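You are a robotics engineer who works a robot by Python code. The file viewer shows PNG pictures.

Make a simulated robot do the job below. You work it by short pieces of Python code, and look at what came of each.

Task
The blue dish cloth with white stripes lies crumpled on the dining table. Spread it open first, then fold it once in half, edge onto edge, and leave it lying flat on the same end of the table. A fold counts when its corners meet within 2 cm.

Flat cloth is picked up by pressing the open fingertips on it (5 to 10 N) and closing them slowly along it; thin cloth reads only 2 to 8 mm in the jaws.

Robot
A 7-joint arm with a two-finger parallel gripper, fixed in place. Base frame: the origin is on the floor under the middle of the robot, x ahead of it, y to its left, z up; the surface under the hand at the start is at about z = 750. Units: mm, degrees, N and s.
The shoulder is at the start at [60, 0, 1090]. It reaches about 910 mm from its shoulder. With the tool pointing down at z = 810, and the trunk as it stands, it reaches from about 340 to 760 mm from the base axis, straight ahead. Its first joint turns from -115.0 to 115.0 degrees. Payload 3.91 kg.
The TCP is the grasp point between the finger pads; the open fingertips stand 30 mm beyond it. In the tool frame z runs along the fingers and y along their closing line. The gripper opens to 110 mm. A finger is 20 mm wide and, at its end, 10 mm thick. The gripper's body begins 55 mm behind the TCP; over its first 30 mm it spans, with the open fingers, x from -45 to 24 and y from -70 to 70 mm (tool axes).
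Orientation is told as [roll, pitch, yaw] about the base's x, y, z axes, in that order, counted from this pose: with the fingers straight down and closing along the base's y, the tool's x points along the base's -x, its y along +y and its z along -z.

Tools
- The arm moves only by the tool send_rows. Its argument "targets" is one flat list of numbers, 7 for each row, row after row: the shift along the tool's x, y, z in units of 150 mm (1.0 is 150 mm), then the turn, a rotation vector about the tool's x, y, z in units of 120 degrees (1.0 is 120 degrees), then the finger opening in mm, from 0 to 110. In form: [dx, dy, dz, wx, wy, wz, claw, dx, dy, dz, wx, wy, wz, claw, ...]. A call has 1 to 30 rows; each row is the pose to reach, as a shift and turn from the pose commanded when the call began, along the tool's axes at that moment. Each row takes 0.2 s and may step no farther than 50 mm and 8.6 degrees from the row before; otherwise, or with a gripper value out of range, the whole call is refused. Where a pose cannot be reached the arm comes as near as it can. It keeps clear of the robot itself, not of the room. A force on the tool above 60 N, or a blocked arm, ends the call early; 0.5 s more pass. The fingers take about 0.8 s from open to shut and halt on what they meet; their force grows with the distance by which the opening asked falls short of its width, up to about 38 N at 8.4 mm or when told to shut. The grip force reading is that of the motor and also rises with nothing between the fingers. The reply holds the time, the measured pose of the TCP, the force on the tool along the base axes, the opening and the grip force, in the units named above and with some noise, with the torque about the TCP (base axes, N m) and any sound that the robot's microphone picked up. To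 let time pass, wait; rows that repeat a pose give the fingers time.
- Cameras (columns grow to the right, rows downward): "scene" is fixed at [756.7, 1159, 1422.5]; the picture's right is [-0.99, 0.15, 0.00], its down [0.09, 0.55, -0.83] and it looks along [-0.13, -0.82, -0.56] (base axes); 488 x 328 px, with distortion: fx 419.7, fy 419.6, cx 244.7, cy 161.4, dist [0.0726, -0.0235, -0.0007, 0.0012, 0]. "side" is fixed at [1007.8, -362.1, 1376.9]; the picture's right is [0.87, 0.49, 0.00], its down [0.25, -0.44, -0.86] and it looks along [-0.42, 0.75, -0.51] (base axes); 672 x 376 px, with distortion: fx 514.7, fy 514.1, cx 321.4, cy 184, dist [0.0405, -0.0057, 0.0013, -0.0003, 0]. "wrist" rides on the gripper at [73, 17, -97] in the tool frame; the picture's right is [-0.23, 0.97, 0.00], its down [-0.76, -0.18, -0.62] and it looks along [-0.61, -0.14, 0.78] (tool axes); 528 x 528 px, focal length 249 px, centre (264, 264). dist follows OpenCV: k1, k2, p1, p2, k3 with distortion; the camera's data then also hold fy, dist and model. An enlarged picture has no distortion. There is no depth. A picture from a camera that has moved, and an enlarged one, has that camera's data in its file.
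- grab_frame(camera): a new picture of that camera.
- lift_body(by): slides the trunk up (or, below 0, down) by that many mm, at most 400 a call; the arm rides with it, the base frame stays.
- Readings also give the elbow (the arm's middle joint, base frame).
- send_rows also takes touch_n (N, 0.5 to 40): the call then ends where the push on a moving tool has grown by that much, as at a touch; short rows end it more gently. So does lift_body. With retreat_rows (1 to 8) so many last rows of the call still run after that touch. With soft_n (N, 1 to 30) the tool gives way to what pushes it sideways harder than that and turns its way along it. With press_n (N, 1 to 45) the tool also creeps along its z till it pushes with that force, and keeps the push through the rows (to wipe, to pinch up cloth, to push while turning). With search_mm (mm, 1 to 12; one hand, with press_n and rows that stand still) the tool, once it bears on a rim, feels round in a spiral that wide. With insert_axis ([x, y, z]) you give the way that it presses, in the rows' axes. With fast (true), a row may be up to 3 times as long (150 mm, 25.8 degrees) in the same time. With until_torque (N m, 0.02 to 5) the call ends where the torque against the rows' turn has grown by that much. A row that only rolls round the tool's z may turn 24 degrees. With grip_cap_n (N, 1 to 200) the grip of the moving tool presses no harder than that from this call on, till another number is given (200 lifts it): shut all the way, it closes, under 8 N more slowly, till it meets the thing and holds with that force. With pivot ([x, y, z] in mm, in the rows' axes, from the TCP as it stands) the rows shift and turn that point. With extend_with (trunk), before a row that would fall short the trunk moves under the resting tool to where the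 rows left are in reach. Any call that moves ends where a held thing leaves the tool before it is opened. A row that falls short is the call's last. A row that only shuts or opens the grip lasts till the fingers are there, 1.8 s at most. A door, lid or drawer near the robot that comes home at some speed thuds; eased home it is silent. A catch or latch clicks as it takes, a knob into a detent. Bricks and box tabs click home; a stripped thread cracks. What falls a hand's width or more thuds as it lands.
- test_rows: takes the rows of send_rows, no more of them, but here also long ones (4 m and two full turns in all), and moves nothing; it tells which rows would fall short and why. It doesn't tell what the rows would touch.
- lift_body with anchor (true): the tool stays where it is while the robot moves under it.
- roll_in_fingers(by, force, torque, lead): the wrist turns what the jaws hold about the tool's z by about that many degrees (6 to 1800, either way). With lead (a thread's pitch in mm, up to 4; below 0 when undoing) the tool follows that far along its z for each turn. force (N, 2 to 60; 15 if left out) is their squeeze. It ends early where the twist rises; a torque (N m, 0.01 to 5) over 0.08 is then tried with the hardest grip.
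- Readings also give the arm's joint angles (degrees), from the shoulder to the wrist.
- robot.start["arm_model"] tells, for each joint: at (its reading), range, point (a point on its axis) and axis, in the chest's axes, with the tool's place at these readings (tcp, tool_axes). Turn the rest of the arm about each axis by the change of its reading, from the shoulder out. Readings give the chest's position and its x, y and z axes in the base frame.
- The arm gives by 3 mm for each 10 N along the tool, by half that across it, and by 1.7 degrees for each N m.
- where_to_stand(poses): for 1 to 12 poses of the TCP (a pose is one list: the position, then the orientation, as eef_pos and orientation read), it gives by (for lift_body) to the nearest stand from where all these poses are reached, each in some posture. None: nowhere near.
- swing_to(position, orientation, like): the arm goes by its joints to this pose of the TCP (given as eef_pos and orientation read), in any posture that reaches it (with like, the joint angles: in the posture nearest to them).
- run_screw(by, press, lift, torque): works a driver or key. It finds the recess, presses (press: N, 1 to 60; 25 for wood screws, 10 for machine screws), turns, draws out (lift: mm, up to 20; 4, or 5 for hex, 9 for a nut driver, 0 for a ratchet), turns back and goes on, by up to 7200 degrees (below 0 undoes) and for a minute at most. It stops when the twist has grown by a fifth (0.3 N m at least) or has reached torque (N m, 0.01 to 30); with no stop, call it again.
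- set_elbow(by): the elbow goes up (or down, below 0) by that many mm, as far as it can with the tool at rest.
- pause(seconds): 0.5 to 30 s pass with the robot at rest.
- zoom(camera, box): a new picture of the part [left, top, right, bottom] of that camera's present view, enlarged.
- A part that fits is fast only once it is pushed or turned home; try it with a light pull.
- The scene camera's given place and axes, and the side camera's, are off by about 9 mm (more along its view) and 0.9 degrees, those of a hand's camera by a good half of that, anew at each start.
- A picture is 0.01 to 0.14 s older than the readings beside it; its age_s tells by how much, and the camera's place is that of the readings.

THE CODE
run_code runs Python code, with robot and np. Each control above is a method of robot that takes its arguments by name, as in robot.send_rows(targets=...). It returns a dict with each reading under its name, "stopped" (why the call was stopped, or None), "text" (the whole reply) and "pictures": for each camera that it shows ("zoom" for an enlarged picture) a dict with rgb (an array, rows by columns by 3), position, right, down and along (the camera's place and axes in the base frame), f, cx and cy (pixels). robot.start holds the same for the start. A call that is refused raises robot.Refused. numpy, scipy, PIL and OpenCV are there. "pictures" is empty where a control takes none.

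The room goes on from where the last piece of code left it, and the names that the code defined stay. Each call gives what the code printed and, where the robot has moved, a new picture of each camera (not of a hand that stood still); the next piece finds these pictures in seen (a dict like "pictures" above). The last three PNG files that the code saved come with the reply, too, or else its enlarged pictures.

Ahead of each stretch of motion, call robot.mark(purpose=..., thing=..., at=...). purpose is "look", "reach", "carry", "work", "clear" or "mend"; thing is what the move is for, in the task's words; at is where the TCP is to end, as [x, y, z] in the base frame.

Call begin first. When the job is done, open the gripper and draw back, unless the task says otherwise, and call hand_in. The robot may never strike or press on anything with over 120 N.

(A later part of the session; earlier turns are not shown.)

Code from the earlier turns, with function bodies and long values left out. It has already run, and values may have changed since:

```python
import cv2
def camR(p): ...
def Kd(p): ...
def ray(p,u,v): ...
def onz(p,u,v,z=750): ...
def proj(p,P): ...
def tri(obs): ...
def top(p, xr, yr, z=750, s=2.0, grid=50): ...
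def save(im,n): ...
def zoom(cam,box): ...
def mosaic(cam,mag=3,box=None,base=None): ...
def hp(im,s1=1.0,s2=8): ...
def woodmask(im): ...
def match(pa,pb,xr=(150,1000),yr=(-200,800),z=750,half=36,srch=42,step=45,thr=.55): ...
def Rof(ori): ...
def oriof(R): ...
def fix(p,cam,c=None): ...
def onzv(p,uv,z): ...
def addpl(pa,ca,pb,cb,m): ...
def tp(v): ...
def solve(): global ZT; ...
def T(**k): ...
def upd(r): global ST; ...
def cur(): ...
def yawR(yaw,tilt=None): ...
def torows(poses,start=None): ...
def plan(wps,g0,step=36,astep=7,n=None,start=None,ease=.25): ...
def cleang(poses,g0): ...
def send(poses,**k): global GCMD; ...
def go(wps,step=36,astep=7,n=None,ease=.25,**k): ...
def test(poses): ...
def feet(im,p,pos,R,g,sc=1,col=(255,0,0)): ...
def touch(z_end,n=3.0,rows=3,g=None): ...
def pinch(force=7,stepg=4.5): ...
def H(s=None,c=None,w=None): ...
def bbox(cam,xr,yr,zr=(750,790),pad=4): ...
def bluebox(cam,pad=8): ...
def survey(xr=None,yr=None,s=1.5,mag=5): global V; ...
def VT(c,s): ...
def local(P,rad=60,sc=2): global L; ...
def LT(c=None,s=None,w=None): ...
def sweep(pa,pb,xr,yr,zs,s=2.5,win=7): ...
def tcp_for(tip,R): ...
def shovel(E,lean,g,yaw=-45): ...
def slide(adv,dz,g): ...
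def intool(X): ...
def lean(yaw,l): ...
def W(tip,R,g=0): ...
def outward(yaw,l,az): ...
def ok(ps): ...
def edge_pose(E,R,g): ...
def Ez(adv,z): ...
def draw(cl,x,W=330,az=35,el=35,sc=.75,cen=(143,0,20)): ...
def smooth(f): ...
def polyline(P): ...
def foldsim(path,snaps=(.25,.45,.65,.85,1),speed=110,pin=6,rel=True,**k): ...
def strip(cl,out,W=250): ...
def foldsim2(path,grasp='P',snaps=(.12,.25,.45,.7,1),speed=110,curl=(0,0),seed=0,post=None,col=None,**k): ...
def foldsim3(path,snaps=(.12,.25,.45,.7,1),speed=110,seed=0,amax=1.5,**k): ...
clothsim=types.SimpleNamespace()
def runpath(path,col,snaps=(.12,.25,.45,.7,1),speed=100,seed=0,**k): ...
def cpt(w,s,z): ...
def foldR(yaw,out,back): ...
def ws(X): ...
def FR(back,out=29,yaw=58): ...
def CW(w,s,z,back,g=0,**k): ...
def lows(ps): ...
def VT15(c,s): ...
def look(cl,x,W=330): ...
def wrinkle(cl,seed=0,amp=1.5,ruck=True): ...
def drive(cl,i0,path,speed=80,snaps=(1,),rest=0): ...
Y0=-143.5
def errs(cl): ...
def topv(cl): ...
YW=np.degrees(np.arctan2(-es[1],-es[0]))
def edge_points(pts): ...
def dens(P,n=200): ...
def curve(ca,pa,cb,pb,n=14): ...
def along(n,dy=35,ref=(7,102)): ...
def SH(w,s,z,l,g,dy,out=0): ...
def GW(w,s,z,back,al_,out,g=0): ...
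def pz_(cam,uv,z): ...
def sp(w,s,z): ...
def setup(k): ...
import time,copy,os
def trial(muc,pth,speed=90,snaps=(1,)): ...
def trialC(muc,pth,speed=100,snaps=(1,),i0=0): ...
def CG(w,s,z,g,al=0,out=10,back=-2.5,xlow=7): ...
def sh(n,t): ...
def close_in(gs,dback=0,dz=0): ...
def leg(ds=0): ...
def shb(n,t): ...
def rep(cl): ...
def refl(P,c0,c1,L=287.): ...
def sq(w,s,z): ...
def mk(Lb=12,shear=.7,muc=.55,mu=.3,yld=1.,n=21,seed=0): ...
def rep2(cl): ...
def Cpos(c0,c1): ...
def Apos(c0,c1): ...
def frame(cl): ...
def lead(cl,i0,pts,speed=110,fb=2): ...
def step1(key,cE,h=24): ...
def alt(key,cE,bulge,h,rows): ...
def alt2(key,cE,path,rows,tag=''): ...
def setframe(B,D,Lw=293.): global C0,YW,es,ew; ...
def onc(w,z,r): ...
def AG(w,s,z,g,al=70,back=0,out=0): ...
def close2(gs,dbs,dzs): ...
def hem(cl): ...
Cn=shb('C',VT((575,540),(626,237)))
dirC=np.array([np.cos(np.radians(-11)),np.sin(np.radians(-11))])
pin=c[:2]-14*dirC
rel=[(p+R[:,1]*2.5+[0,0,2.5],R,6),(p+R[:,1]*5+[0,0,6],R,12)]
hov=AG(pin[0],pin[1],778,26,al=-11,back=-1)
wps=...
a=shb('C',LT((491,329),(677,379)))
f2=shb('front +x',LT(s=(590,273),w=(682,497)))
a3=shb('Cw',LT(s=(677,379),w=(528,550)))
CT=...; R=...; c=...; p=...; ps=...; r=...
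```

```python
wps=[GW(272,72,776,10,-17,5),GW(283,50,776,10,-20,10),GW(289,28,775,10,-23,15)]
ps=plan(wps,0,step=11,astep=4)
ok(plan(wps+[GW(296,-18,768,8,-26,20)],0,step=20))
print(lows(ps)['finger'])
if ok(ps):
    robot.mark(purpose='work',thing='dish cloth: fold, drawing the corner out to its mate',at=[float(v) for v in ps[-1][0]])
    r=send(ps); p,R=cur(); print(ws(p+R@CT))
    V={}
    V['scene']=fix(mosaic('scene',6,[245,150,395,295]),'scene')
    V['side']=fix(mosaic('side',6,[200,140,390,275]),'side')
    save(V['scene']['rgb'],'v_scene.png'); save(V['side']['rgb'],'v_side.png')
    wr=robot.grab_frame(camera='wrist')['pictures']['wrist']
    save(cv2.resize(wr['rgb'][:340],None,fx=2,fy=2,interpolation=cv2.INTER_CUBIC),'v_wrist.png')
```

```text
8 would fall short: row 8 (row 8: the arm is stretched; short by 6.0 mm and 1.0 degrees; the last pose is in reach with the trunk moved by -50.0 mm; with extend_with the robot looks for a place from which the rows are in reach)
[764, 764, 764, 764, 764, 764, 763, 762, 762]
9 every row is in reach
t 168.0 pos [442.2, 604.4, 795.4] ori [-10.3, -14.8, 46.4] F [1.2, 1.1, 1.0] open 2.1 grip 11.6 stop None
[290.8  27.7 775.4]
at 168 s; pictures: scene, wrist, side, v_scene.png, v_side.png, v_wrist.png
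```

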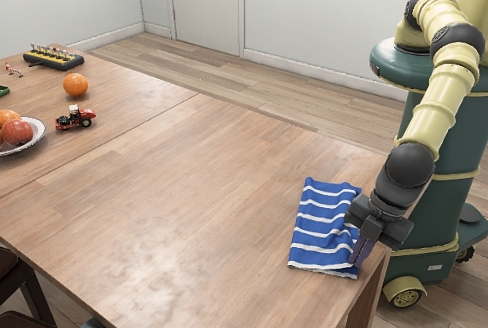

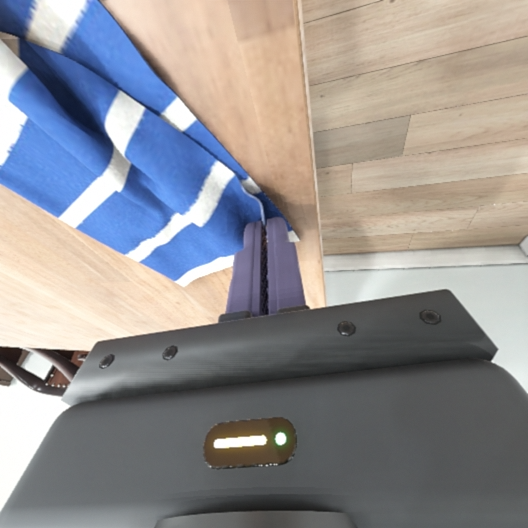

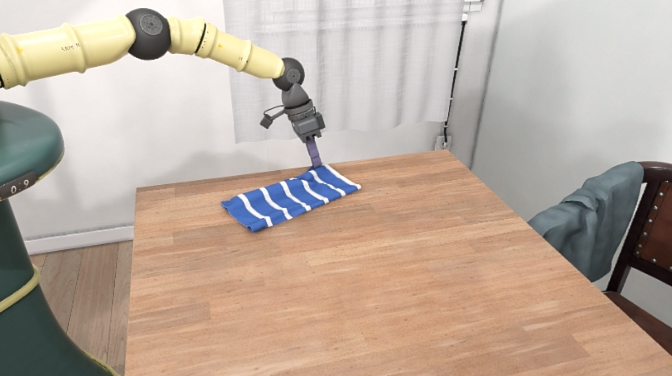

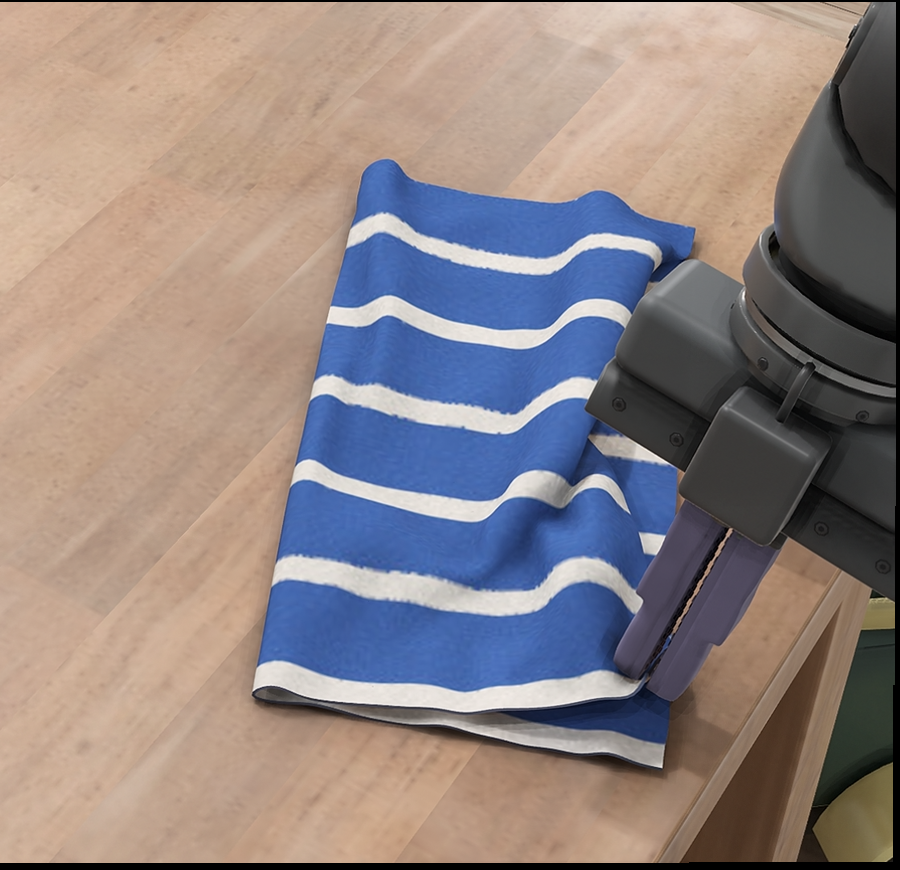

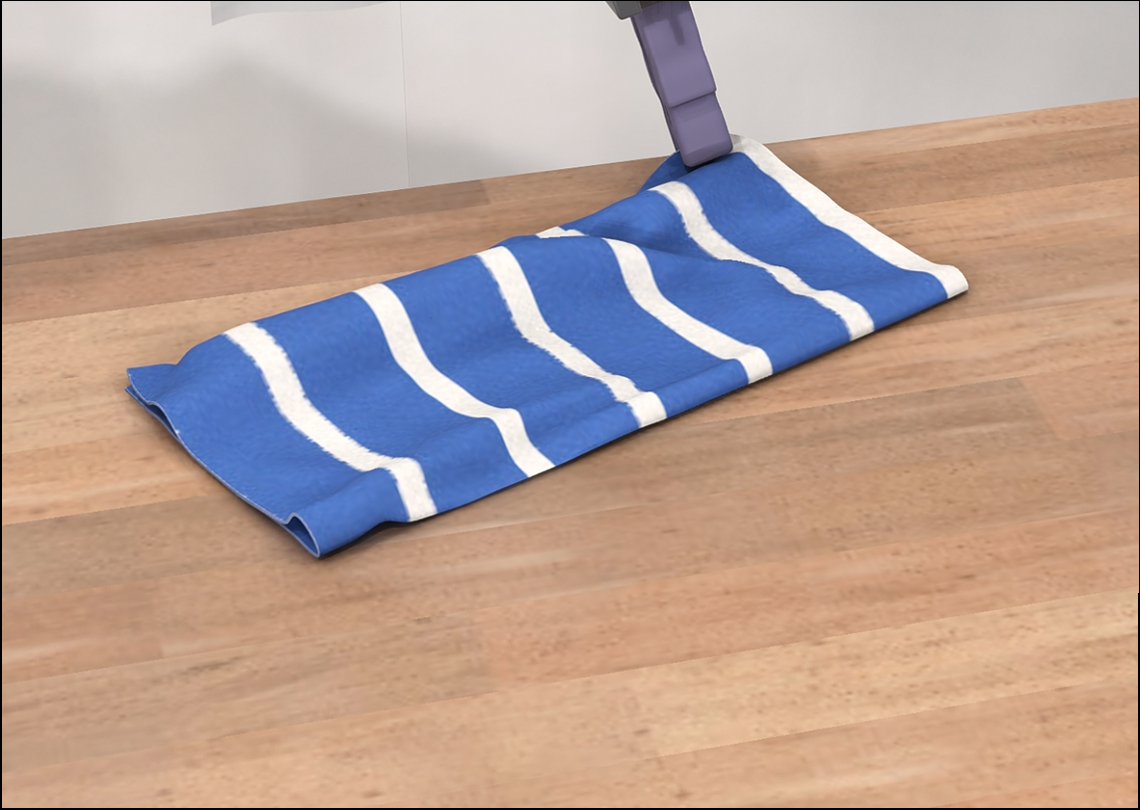

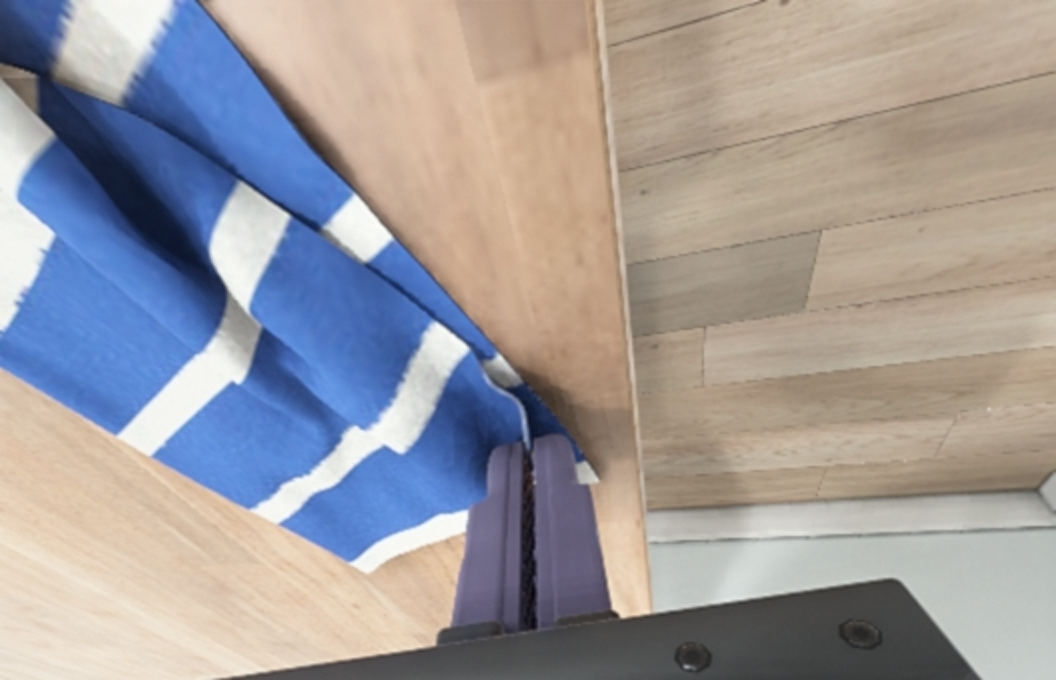

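```python
Dn=shb('D',(onz(V['scene'],663,768,753),0)); Bn=shb('B',(onz(V['side'],125,390,751.8),0)); An=shb('A',VT((695,227),(127,368)))
wps=[GW(295,12,773,10,-22,19),GW(296,-1,770,10,-21,22)]
ps=plan(wps,0,step=8,astep=3)
ok(plan(wps+[GW(297,-16,766,10,-21,23)],0,step=20))
print(lows(ps)['finger'])
if ok(ps):
    robot.mark(purpose='work',thing='dish cloth: fold, drawing the corner out to its mate',at=[float(v) for v in ps[-1][0]])
    r=send(ps); p,R=cur(); print(ws(p+R@CT))
    V={}
    V['scene']=fix(mosaic('scene',6,[245,150,395,295]),'scene')
    V['side']=fix(mosaic('side',6,[200,140,390,275]),'side')
    save(V['scene']['rgb'],'v_scene.png'); save(V['side']['rgb'],'v_side.png')
    wr=robot.grab_frame(camera='wrist')['pictures']['wrist']
    save(cv2.resize(wr['rgb'][:340],None,fx=2,fy=2,interpolation=cv2.INTER_CUBIC),'v_wrist.png')
```

```text
D [453.9 632.4 753. ] [296.4   0.9 753. ] 0
B [343.9 361.2 751.8] [291.2 293.7 751.8] 0
A [340.1 367.4 756.9] [297.1 289.4 756.9] [0.2, 0.2]
3 every row is in reach
[762, 761, 759, 757, 756]
5 every row is in reach
t 169.8 pos [447.9, 631.4, 788.3] ori [-10.6, -21.7, 49.8] F [0.1, 0.7, 0.2] open 2.1 grip 11.6 stop None
[295.6  -1.9 769.1]
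at 170 s; pictures: scene, wrist, side, v_scene.png, v_side.png, v_wrist.png
```

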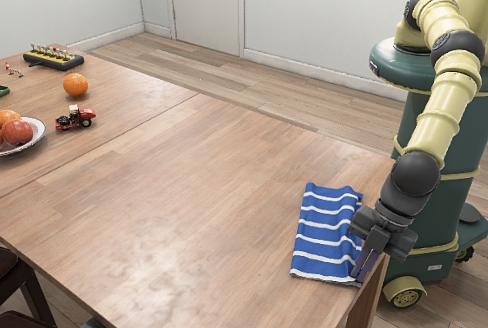

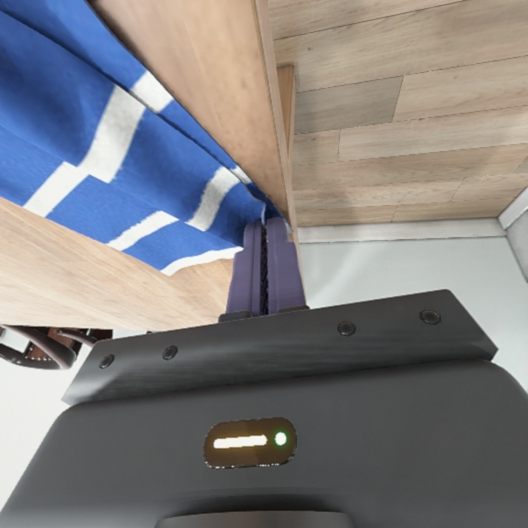

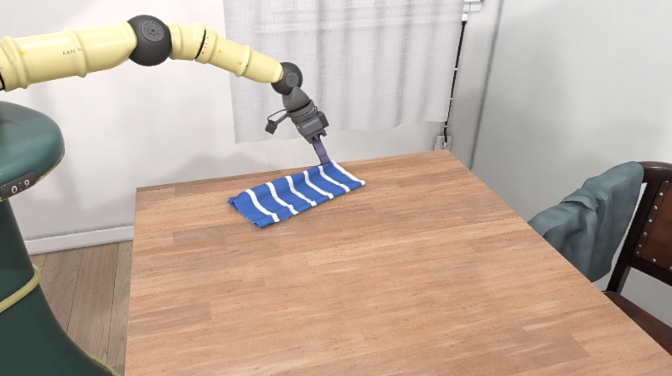

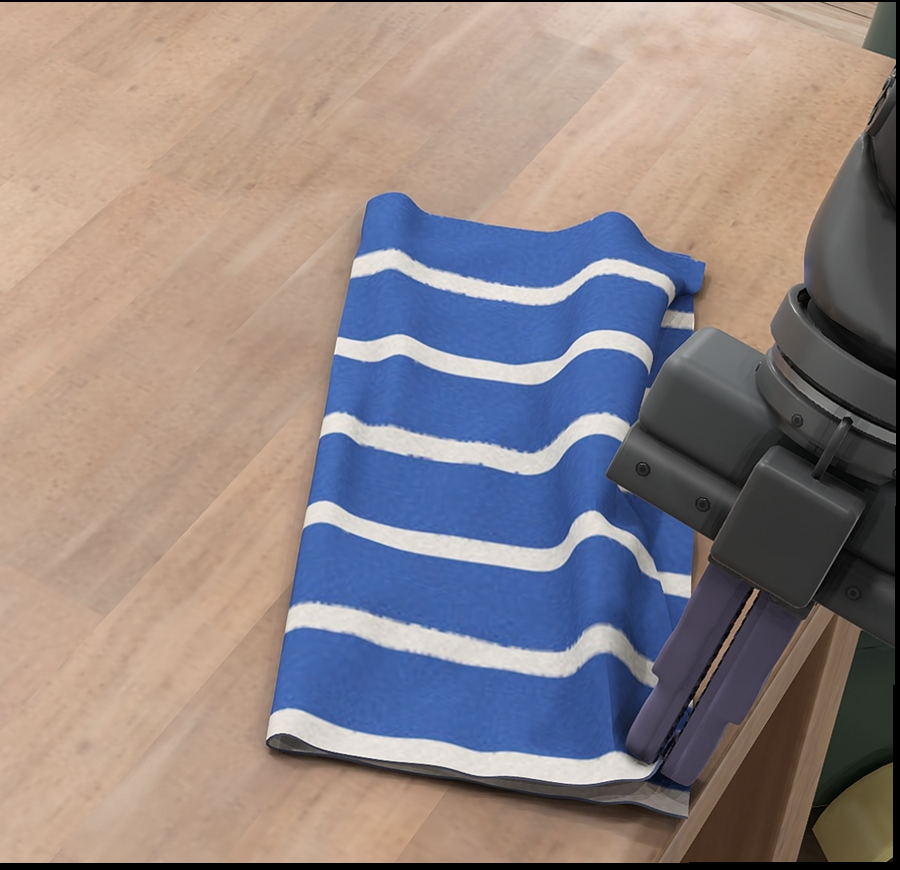

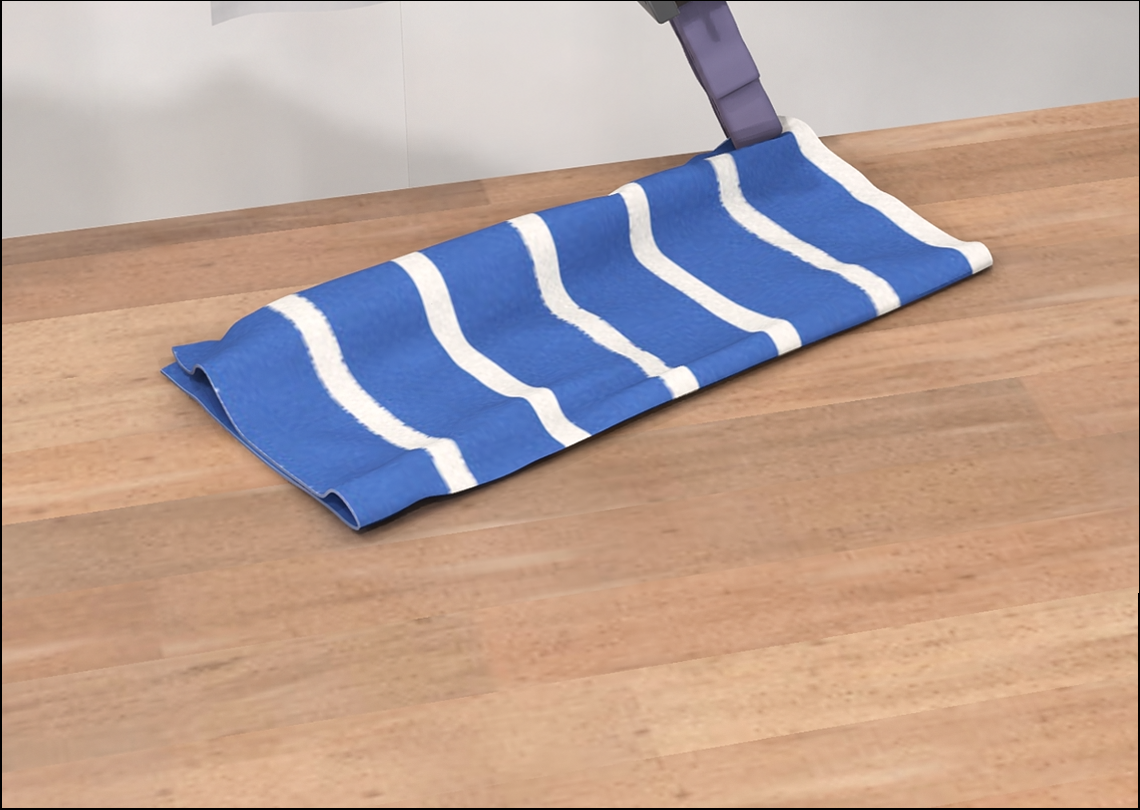

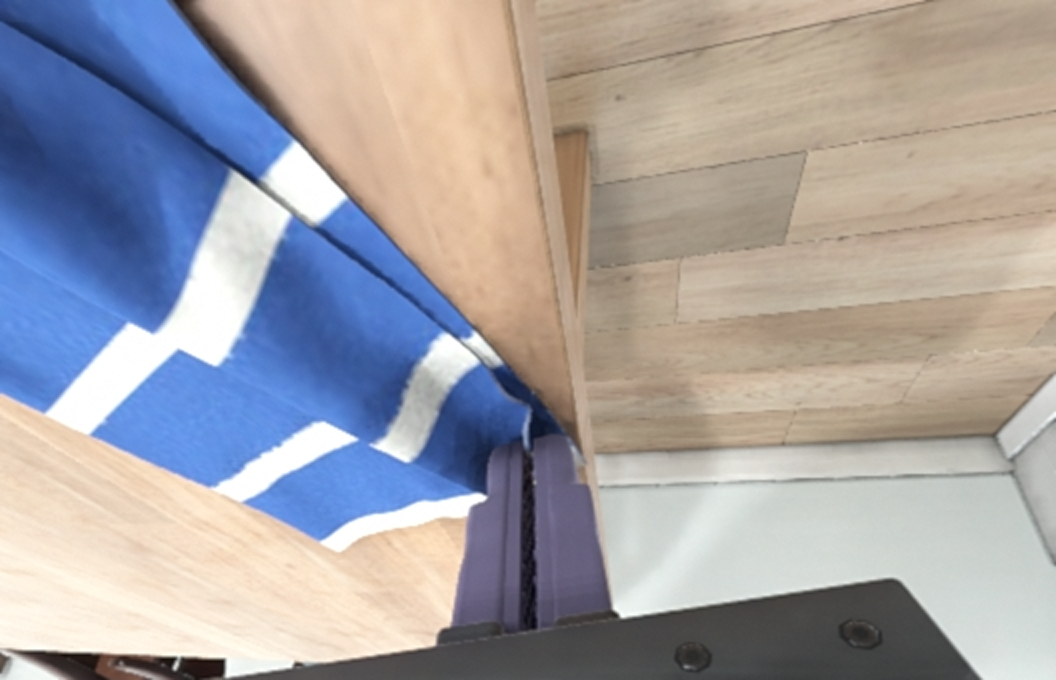

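```python
Dn=shb('D',(onz(V['scene'],688,818,753),0)); Bn=shb('B',(onz(V['side'],161,371,751.8),0)); An=shb('A',VT((705,262),(173,347)))
setframe(Bn,Dn); print('new frame',YW)
p,R=cur(); print('C',ws(p+R@CT),'A',ws(An),'B',ws(Bn))
shb('creaseC',VT((266,742),(992,260))); shb('creaseA',(onz(V['side'],359,530,752),0))
print('stripe 4 (white side edge)')
curve(V['scene'],[(306,528),(325,522),(380,540),(480,561),(555,571),(578,548),(597,533),(625,552),(660,593)],V['side'],[(803,347),(793,322),(745,303),(690,275),(655,240),(647,200),(635,183)],n=10)
print('stripe 3')
curve(V['scene'],[(320,437),(340,432),(420,455),(530,474),(570,452),(600,433),(625,436)],V['side'],[(699,391),(690,367),(640,338),(585,310),(557,275),(550,230),(535,214)],n=8)
print('stripe 1')
curve(V['scene'],[(352,279),(395,268),(450,290),(545,306),(585,285),(615,275),(650,284),(668,305)],V['side'],[(479,486),(455,441),(410,425),(350,385),(330,335),(300,295)],n=9)
local(cpt(270,200,760),rad=70)
```

```text
D [453.3 652.9 753. ] [305.  -17.6 753. ] 0
B [347.1 378.  751.8] [294.8 276.9 751.8] 0
A [344.2 388.9 755.8] [301.8 268.1 755.8] [0.4, 0.4]
new frame 68.88581992535048
C [284.2  16.  769.1] A [299.7 285.6 755.8] B [293.  294.6 751.8]
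creaseC [580.3 603.3 754.4] [156.7   0.5 754.4] [0.1, 0.1]
creaseA [469.  332.3 752. ] [162.9 293.4 752. ] 0
stripe 4 (white side edge)
[306. 528.] [158.   98.7 756.9] [0.0, 0.0]
[348. 527.] [173.   99.  760.1] [0.1, 0.1]
[391. 543.] [188.4  98.5 756.1] [0.1, 0.1]
[434. 553.] [204.   98.9 754.1] [0.2, 0.2]
[478. 561.] [219.8  99.4 753.1] [0.0, 0.0]
[524. 568.] [236.1  98.8 753.7] [0.1, 0.1]
[563. 566.] [249.1  97.3 758.8] [0.1, 0.1]
[596. 533.] [258.3  97.8 777.1] [0.1, 0.1]
[632. 558.] [270.   91.6 772.1] [1.6, 1.6]
[660. 593.] [280.4  83.8 765. ] [1.8, 1.8]
stripe 3
[320. 437.] [157.3 148.8 755.4] [0.0, 0.0]
[364. 436.] [173.9 147.4 760.5] [0.1, 0.1]
[408. 452.] [190.7 146.2 756.9] [0.1, 0.1]
[454. 463.] [207.8 146.5 754.7] [0.1, 0.1]
[500. 472.] [224.8 147.  753. ] [0.1, 0.1]
[543. 470.] [240.3 147.4 756.5] [0.0, 0.0]
[582. 442.] [252.2 144.9 775.3] [0.1, 0.1]
[625. 436.] [265.3 144.8 779.5] [2.2, 2.2]
stripe 1
[352. 279.] [159.4 246.  754.3] [0.1, 0.1]
[393. 268.] [175.5 245.8 763.1] [0.1, 0.1]
[433. 283.] [191.7 245.7 758.1] [0.1, 0.1]
[474. 296.] [208.4 246.  754.1] [0.2, 0.2]
[516. 304.] [225.8 246.8 752.3] [0.0, 0.0]
[557. 303.] [241.5 246.8 755.8] [0.1, 0.1]
[595. 281.] [254.6 245.9 770.2] [0.1, 0.1]
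[637. 279.] [270.4 245.1 774.9] [0.1, 0.1]
[668. 305.] [283.4 239.1 768.4] [0.1, 0.1]
at 170 s; pictures: l_scene.png, l_side.png, l_wrist.png
```

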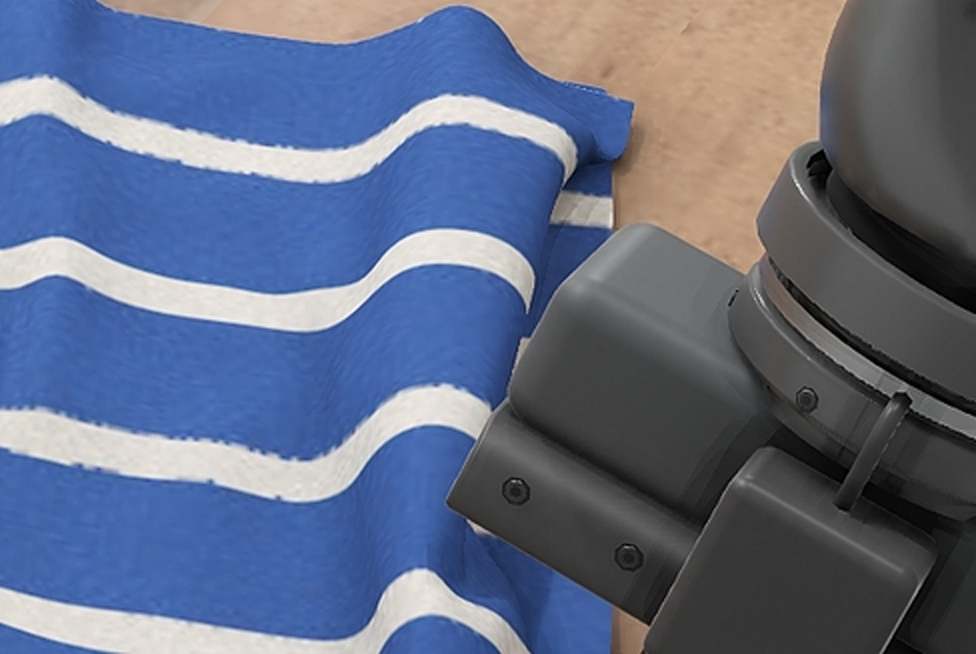

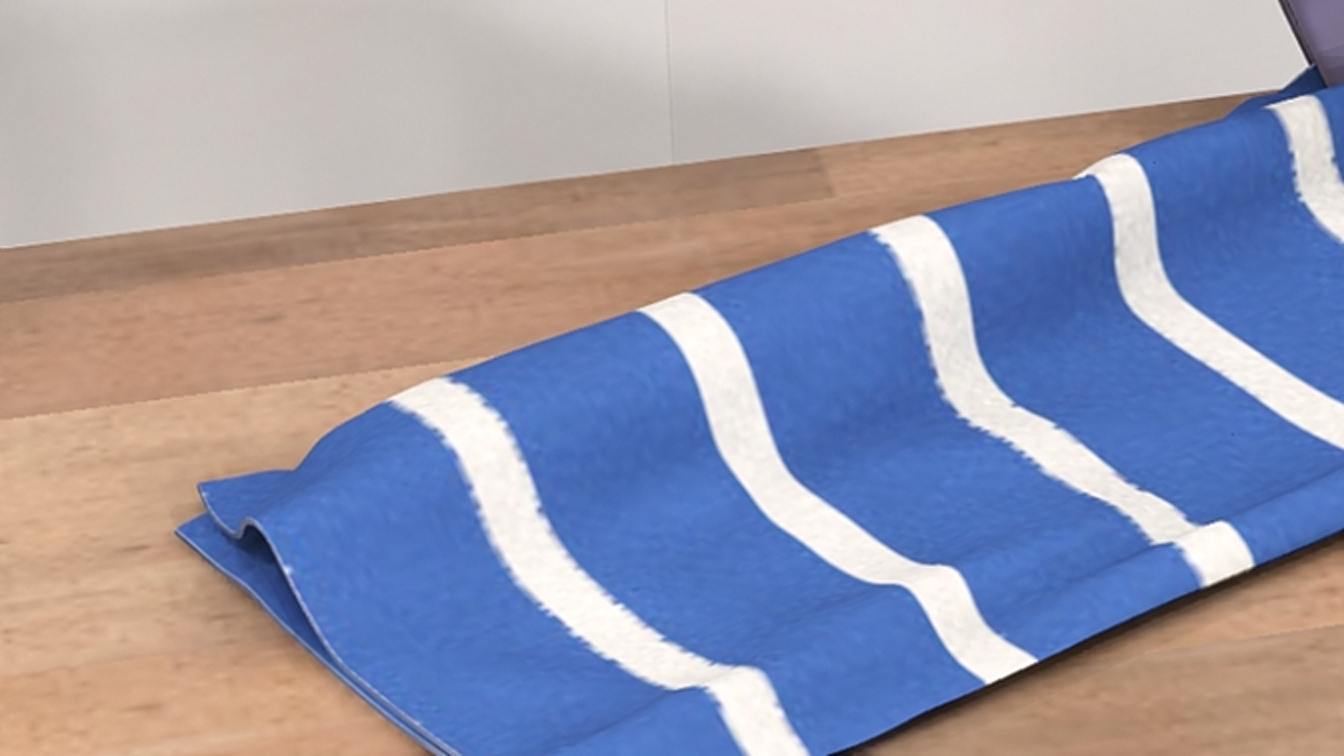

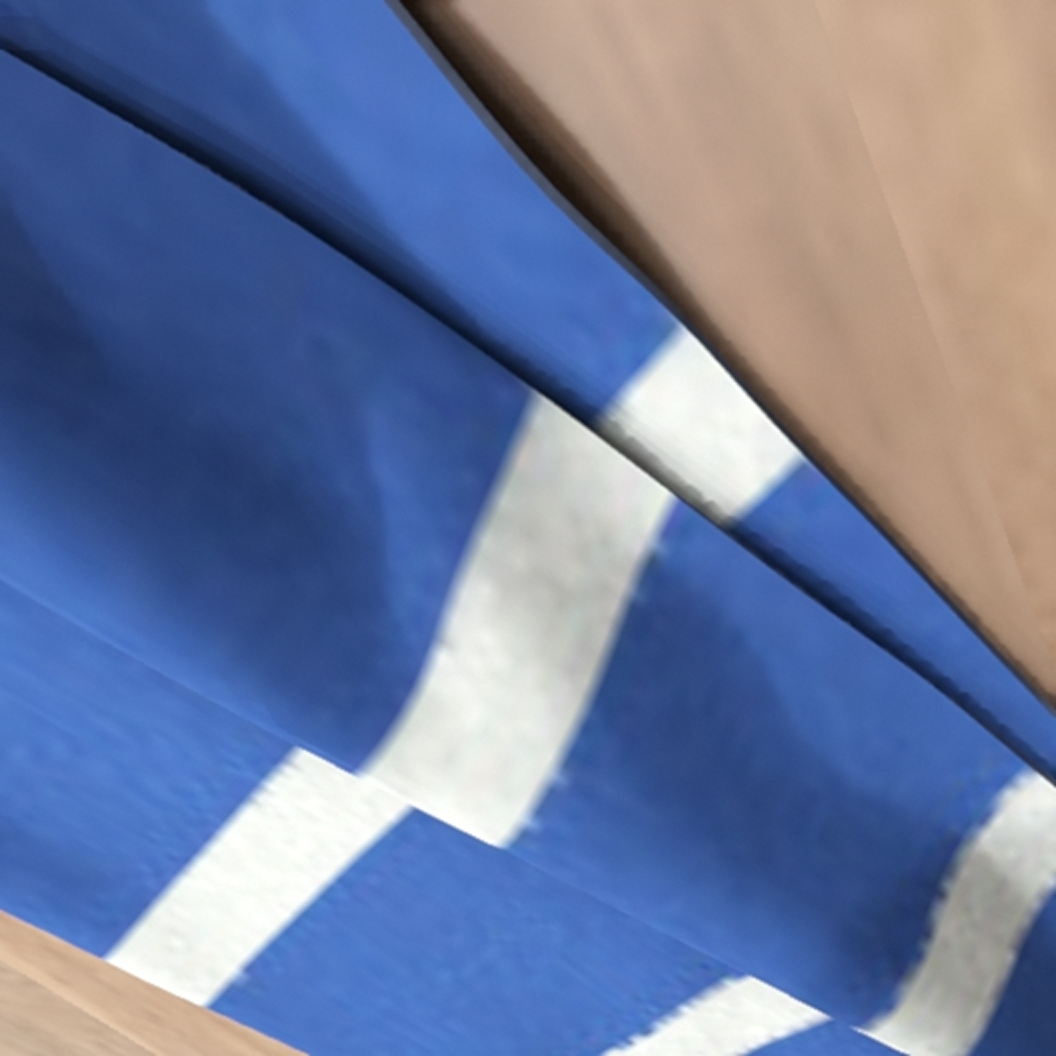

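```python
from scipy.interpolate import PchipInterpolator as PI
base_=[(293,0),(162,0),(157.5,2.5),(158,6),(163,8.5),(173,8.5),(188,5),(204,3),(220,2.3)]
prof={0:[(236,2.5),(250,4),(265,8),(280,11),(292,16),(305,20)],
      50:[(236,2.5),(250,7),(262,20),(272,15),(283,4),(300,2.5)],
      98:[(236,2.7),(249,8),(258,25),(268,18),(279,3),(300,2.5)],
      147:[(236,3.5),(241,6),(252,23),(262,27),(271,19),(270,3),(260,2.5)],
      197:[(236,3.5),(242,6),(253,22),(264,26),(273,18),(270,3),(260,2.5)],
      246:[(236,3),(241.5,5),(254.6,18),(270,23),(281,16),(279,3),(270,2.5)],
      295:[(236,2.5),(250,3),(262,9),(274,13),(285,5),(300,4),(315,5)]}
def build(Lb=16,shear=1.,muc=.9,mu=.3,n=21,yld=1.):
    cl=clothsim.Cloth(n=n,Lb=Lb,yld=yld,shear=shear,alt=False,flip=True,mu=3.,muc=3.)
    u=287-np.linspace(0,287,n); S=np.array(list(prof)); X=[]
    for s in S:
        P=np.array(base_+prof[s],float); d=np.r_[0,np.cumsum(np.linalg.norm(np.diff(P,axis=0),axis=1))]
        X.append(np.c_[np.interp(u*1.0,d,P[:,0])-6,np.interp(u*1.0,d,P[:,1])])
    X=PI(S*287/295,np.array(X))(np.linspace(0,287,n))  # s,u,2
    T=np.zeros((n,n,3)); T[:,:,0]=X[:,:,0].T; T[:,:,2]=X[:,:,1].T; T[:,:,1]=np.linspace(0,287,n)[None]+Y0
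    T=T.reshape(-1,3); x0=cl.x.copy(); idx=list(range(n*n)); top_=x0[:,0]<150; N=500
    for i in range(N):
        t=float(smooth(np.array((i+1)/N))); P=x0.copy(); a=np.pi*t; rr=150-x0[top_,0]
        P[top_,0]=150-rr*np.cos(a); P[top_,2]=rr*np.sin(a); k=max(0,(t-.8)/.2); P=P*(1-k)+T*k
        cl.step((idx,P))
    cl.v*=0
    for i in range(400): cl.step(([0],T[[0]]),damp=30)
    cl.mu=mu; cl.muc=muc
    for i in range(300): cl.step(([0],T[[0]]))
    return cl
def edge(cl):
    f=frame(cl); o=f(287,0,0); w=f(288,0,0)-o; n=cl.n
    return 'edge %s ridge %s'%(((cl.x[:n:2]-o)@w).round().astype(int),cl.x[:,2].reshape(n,n)[:8].max(0)[::2].round().astype(int))
t0=time.time(); RB={}
for key in ((16,1.,.9,.3),(13,.8,1.2,.3),(20,1.,1.2,.3)):
    cl=build(*key); RB[key]=cl; print(key,rep2(cl),edge(cl),round(time.time()-t0))
save(np.hstack([draw(cl,cl.x,W=450,sc=1.3,az=40,el=30,cen=(220,0,10)) for cl in RB.values()]),'s.png')
```

```text
(16, 1.0, 0.9, 0.3) rot 0.3 slide 0 C-D [ 8. -0.] A-B [ 6. -1.] zmax 19 edge [8 8 8 8 7 7 6 6 6 6 6] ridge [19 11  5  2  2  3  4  4  4  3  2] 3
(13, 0.8, 1.2, 0.3) rot 0.2 slide 0 C-D [ 8. -0.] A-B [ 7. -3.] zmax 19 edge [ 8  8  8  8  6  3 -1 -1  2  4  7] ridge [19 11  5  3  5  9 11 12 10  7  2] 6
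(20, 1.0, 1.2, 0.3) rot 0.4 slide 1 C-D [ 7. -0.] A-B [ 5. -1.] zmax 19 edge [7 7 7 7 6 6 6 5 5 5 5] ridge [19 11  5  3  3  3  4  4  3  2  2] 8
at 170 s; pictures: s.png
```

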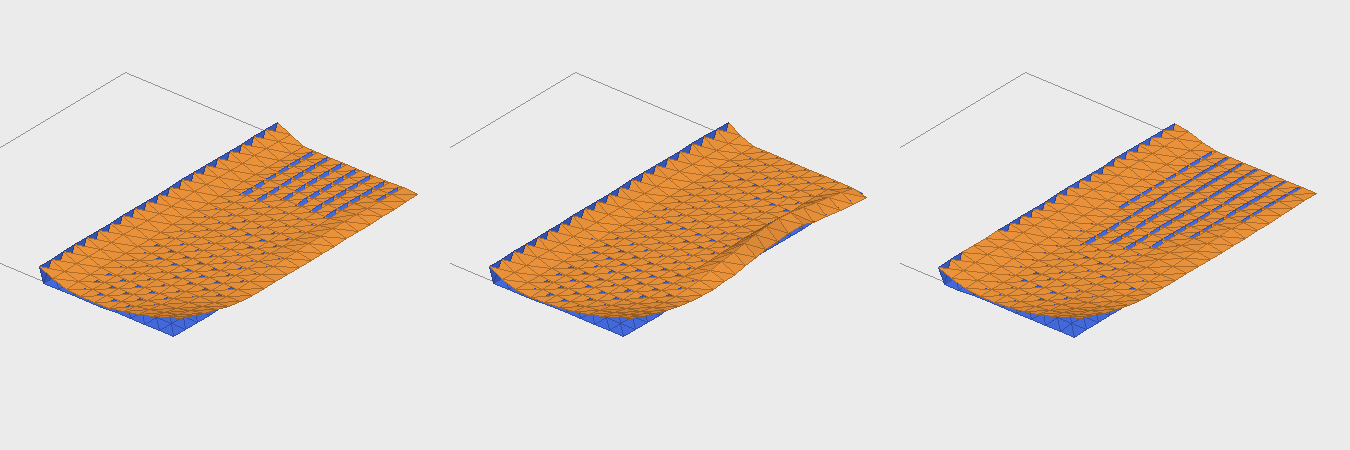

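```python
def views(sb=[245,150,395,300],tb=[200,140,390,275],wr=False):
    global V
    V={}
    V['scene']=fix(mosaic('scene',6,sb),'scene'); V['side']=fix(mosaic('side',6,tb),'side')
    save(V['scene']['rgb'],'v_scene.png'); save(V['side']['rgb'],'v_side.png')
    if wr:
        w_=robot.grab_frame(camera='wrist')['pictures']['wrist']
        save(cv2.resize(w_['rgb'][:340],None,fx=2,fy=2,interpolation=cv2.INTER_CUBIC),'v_wrist.png')
V0=dict(V)
r=upd(robot.pause(seconds=4))
views([245,150,395,295])
save(np.vstack([V0['side']['rgb'][100:560],V['side']['rgb'][100:560]]),'v_side.png')
```

```text
t 173.9 pos [445.2, 631.9, 787.8] ori [-10.6, -21.7, 49.8] F [0.7, -0.5, -0.6] open 2.1 grip 10.7 stop None
at 174 s; pictures: scene, wrist, side, v_scene.png, v_side.png
```

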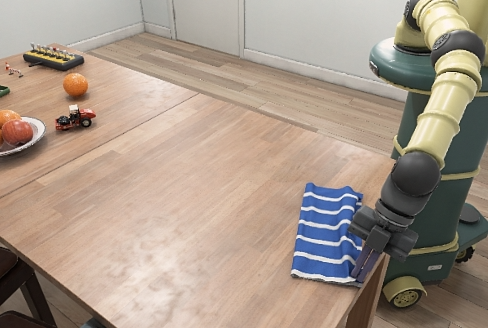

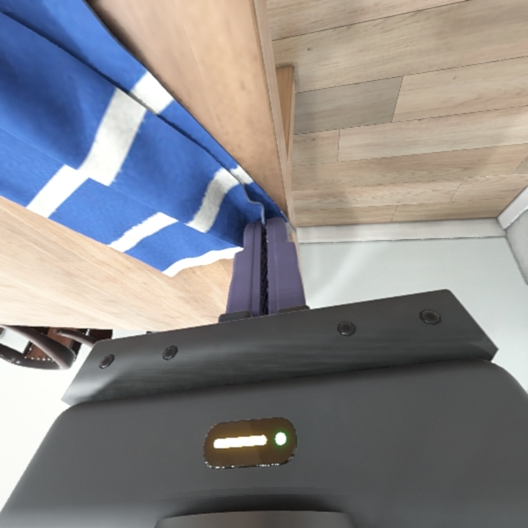

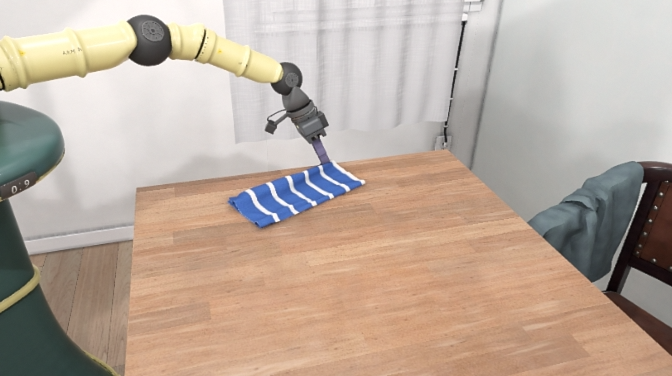

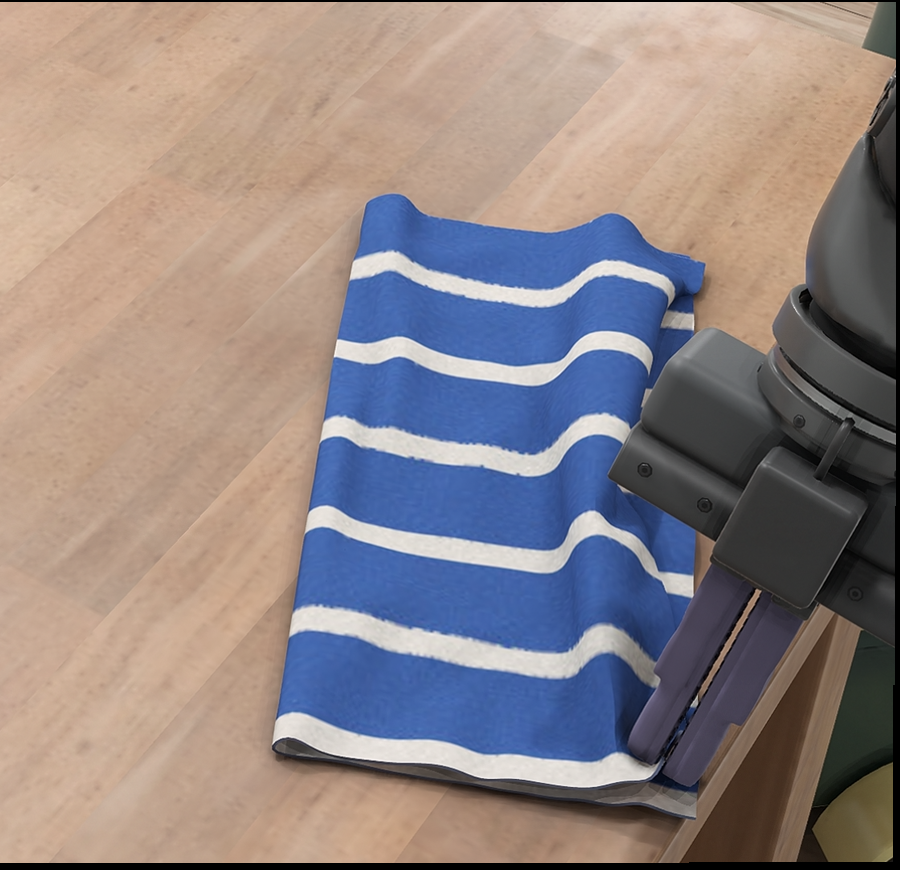

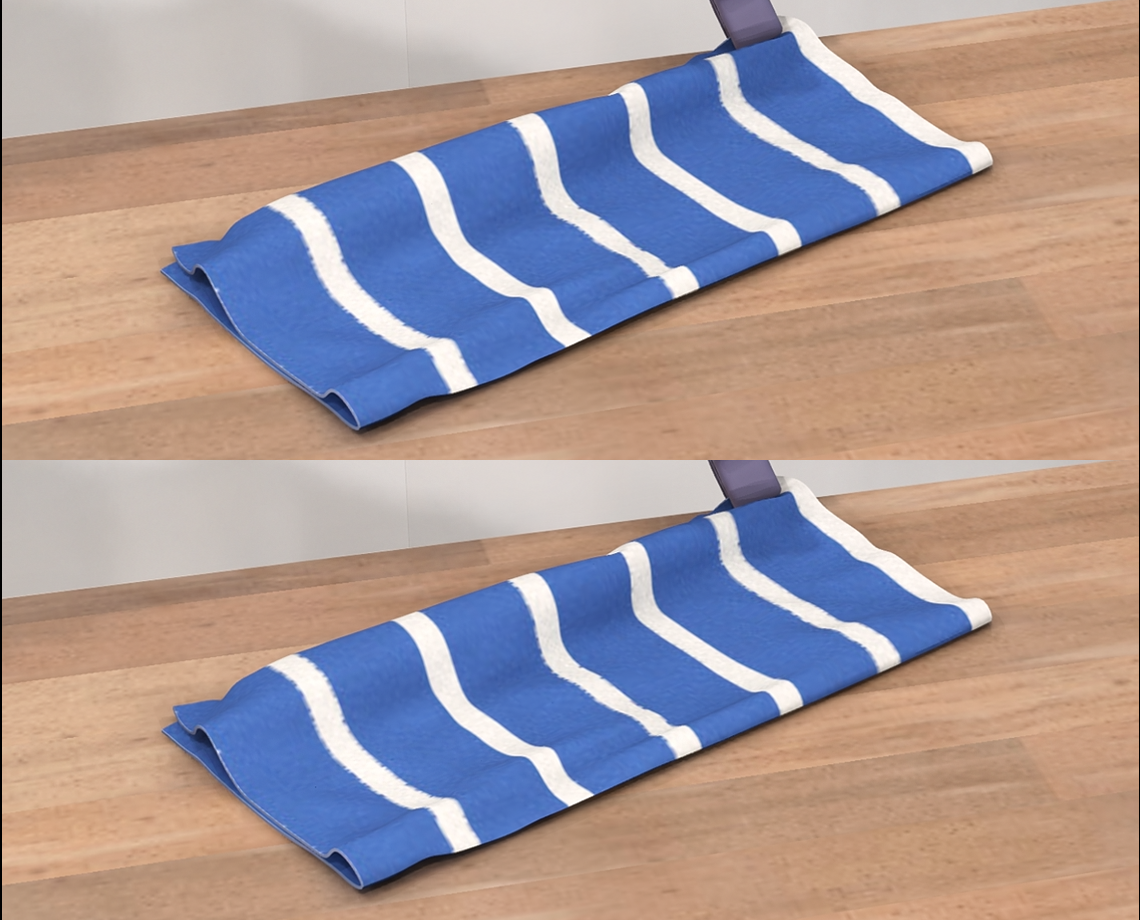

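```python
t0=time.time(); RB={}
for key in ((13,.8,3.,.3,21,1.),(11,.8,1.5,.3,21,1.),(14,.8,1.,.3,21,.35),(14,.8,1.,.3,21,.5)):
    cl=build(*key); RB[key]=cl; print(key,rep2(cl),edge(cl),round(time.time()-t0))
save(np.hstack([draw(cl,cl.x,W=350,sc=1.,az=40,el=30,cen=(220,0,10)) for cl in RB.values()]),'s.png')
```

```text
(13, 0.8, 3.0, 0.3, 21, 1.0) rot 0.2 slide 0 C-D [ 8. -0.] A-B [ 7. -2.] zmax 19 edge [8 8 8 8 7 5 3 1 3 5 7] ridge [19 11  5  3  4  6  8 10  8  5  2] 2
(11, 0.8, 1.5, 0.3, 21, 1.0) rot 0.1 slide 0 C-D [ 8. -0.] A-B [ 5. -4.] zmax 19 edge [ 8  9  9  8  5  2 -2 -1 -2 -2  5] ridge [19 11  5  5  8 11 13 14 13 12  8] 5
(14, 0.8, 1.0, 0.3, 21, 0.35) rot 0.1 slide 0 C-D [ 8. -0.] A-B [ 7. -7.] zmax 19 edge [ 8  9  9  7  4  1 -2 -8 -9 -8  7] ridge [19 10  4  6  8 11 14 16 16 15  6] 7
(14, 0.8, 1.0, 0.3, 21, 0.5) rot 0.1 slide 0 C-D [ 8. -0.] A-B [ 6. -6.] zmax 19 edge [ 8  9  9  8  5  2 -2 -5 -6 -8  6] ridge [19 11  4  5  8 11 14 15 16 15  7] 9
at 174 s; pictures: s.png
```

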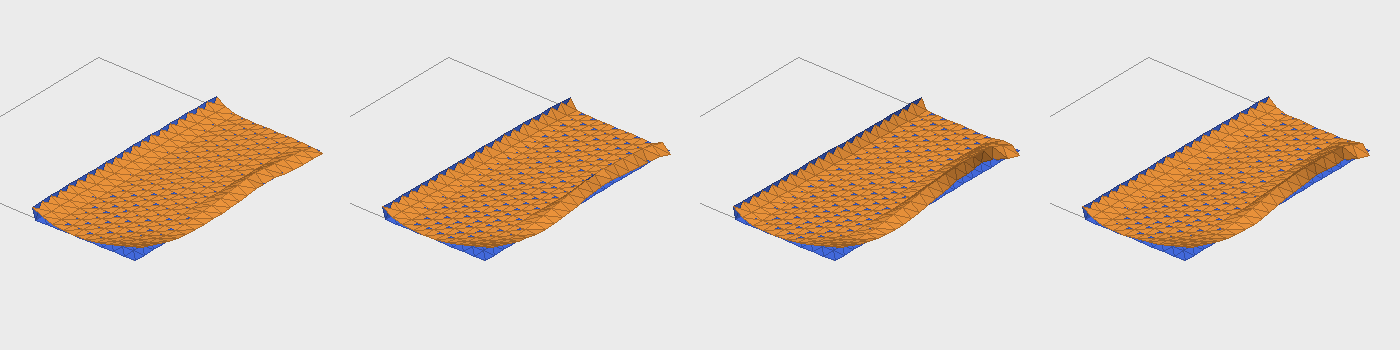

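```python
p,R=cur(); c=ws(p+R@CT); print(c)
wps=[GW(c[0]+3,c[1]+.5,792,12,-23,22),GW(c[0]+2,c[1]+3.5,815,14,-23,22)]
ps=plan(wps,0,step=12,astep=3)
if ok(ps):
    robot.mark(purpose='mend',thing='dish cloth: lift the top edge to let the ridge out',at=[float(v) for v in ps[-1][0]])
    r=send(ps); p,R=cur(); print(ws(p+R@CT))
    views([245,150,395,295],wr=True)
```

```text
[286.9  16.5 768.6]
6 every row is in reach
t 175.5 pos [442.9, 629.7, 835.2] ori [-15.4, -21.1, 51.4] F [0.6, -1.2, 0.8] open 2.1 grip 11.6 stop None
[286.8  20.1 816.3]
at 176 s; pictures: scene, wrist, side, v_scene.png, v_side.png, v_wrist.png
```

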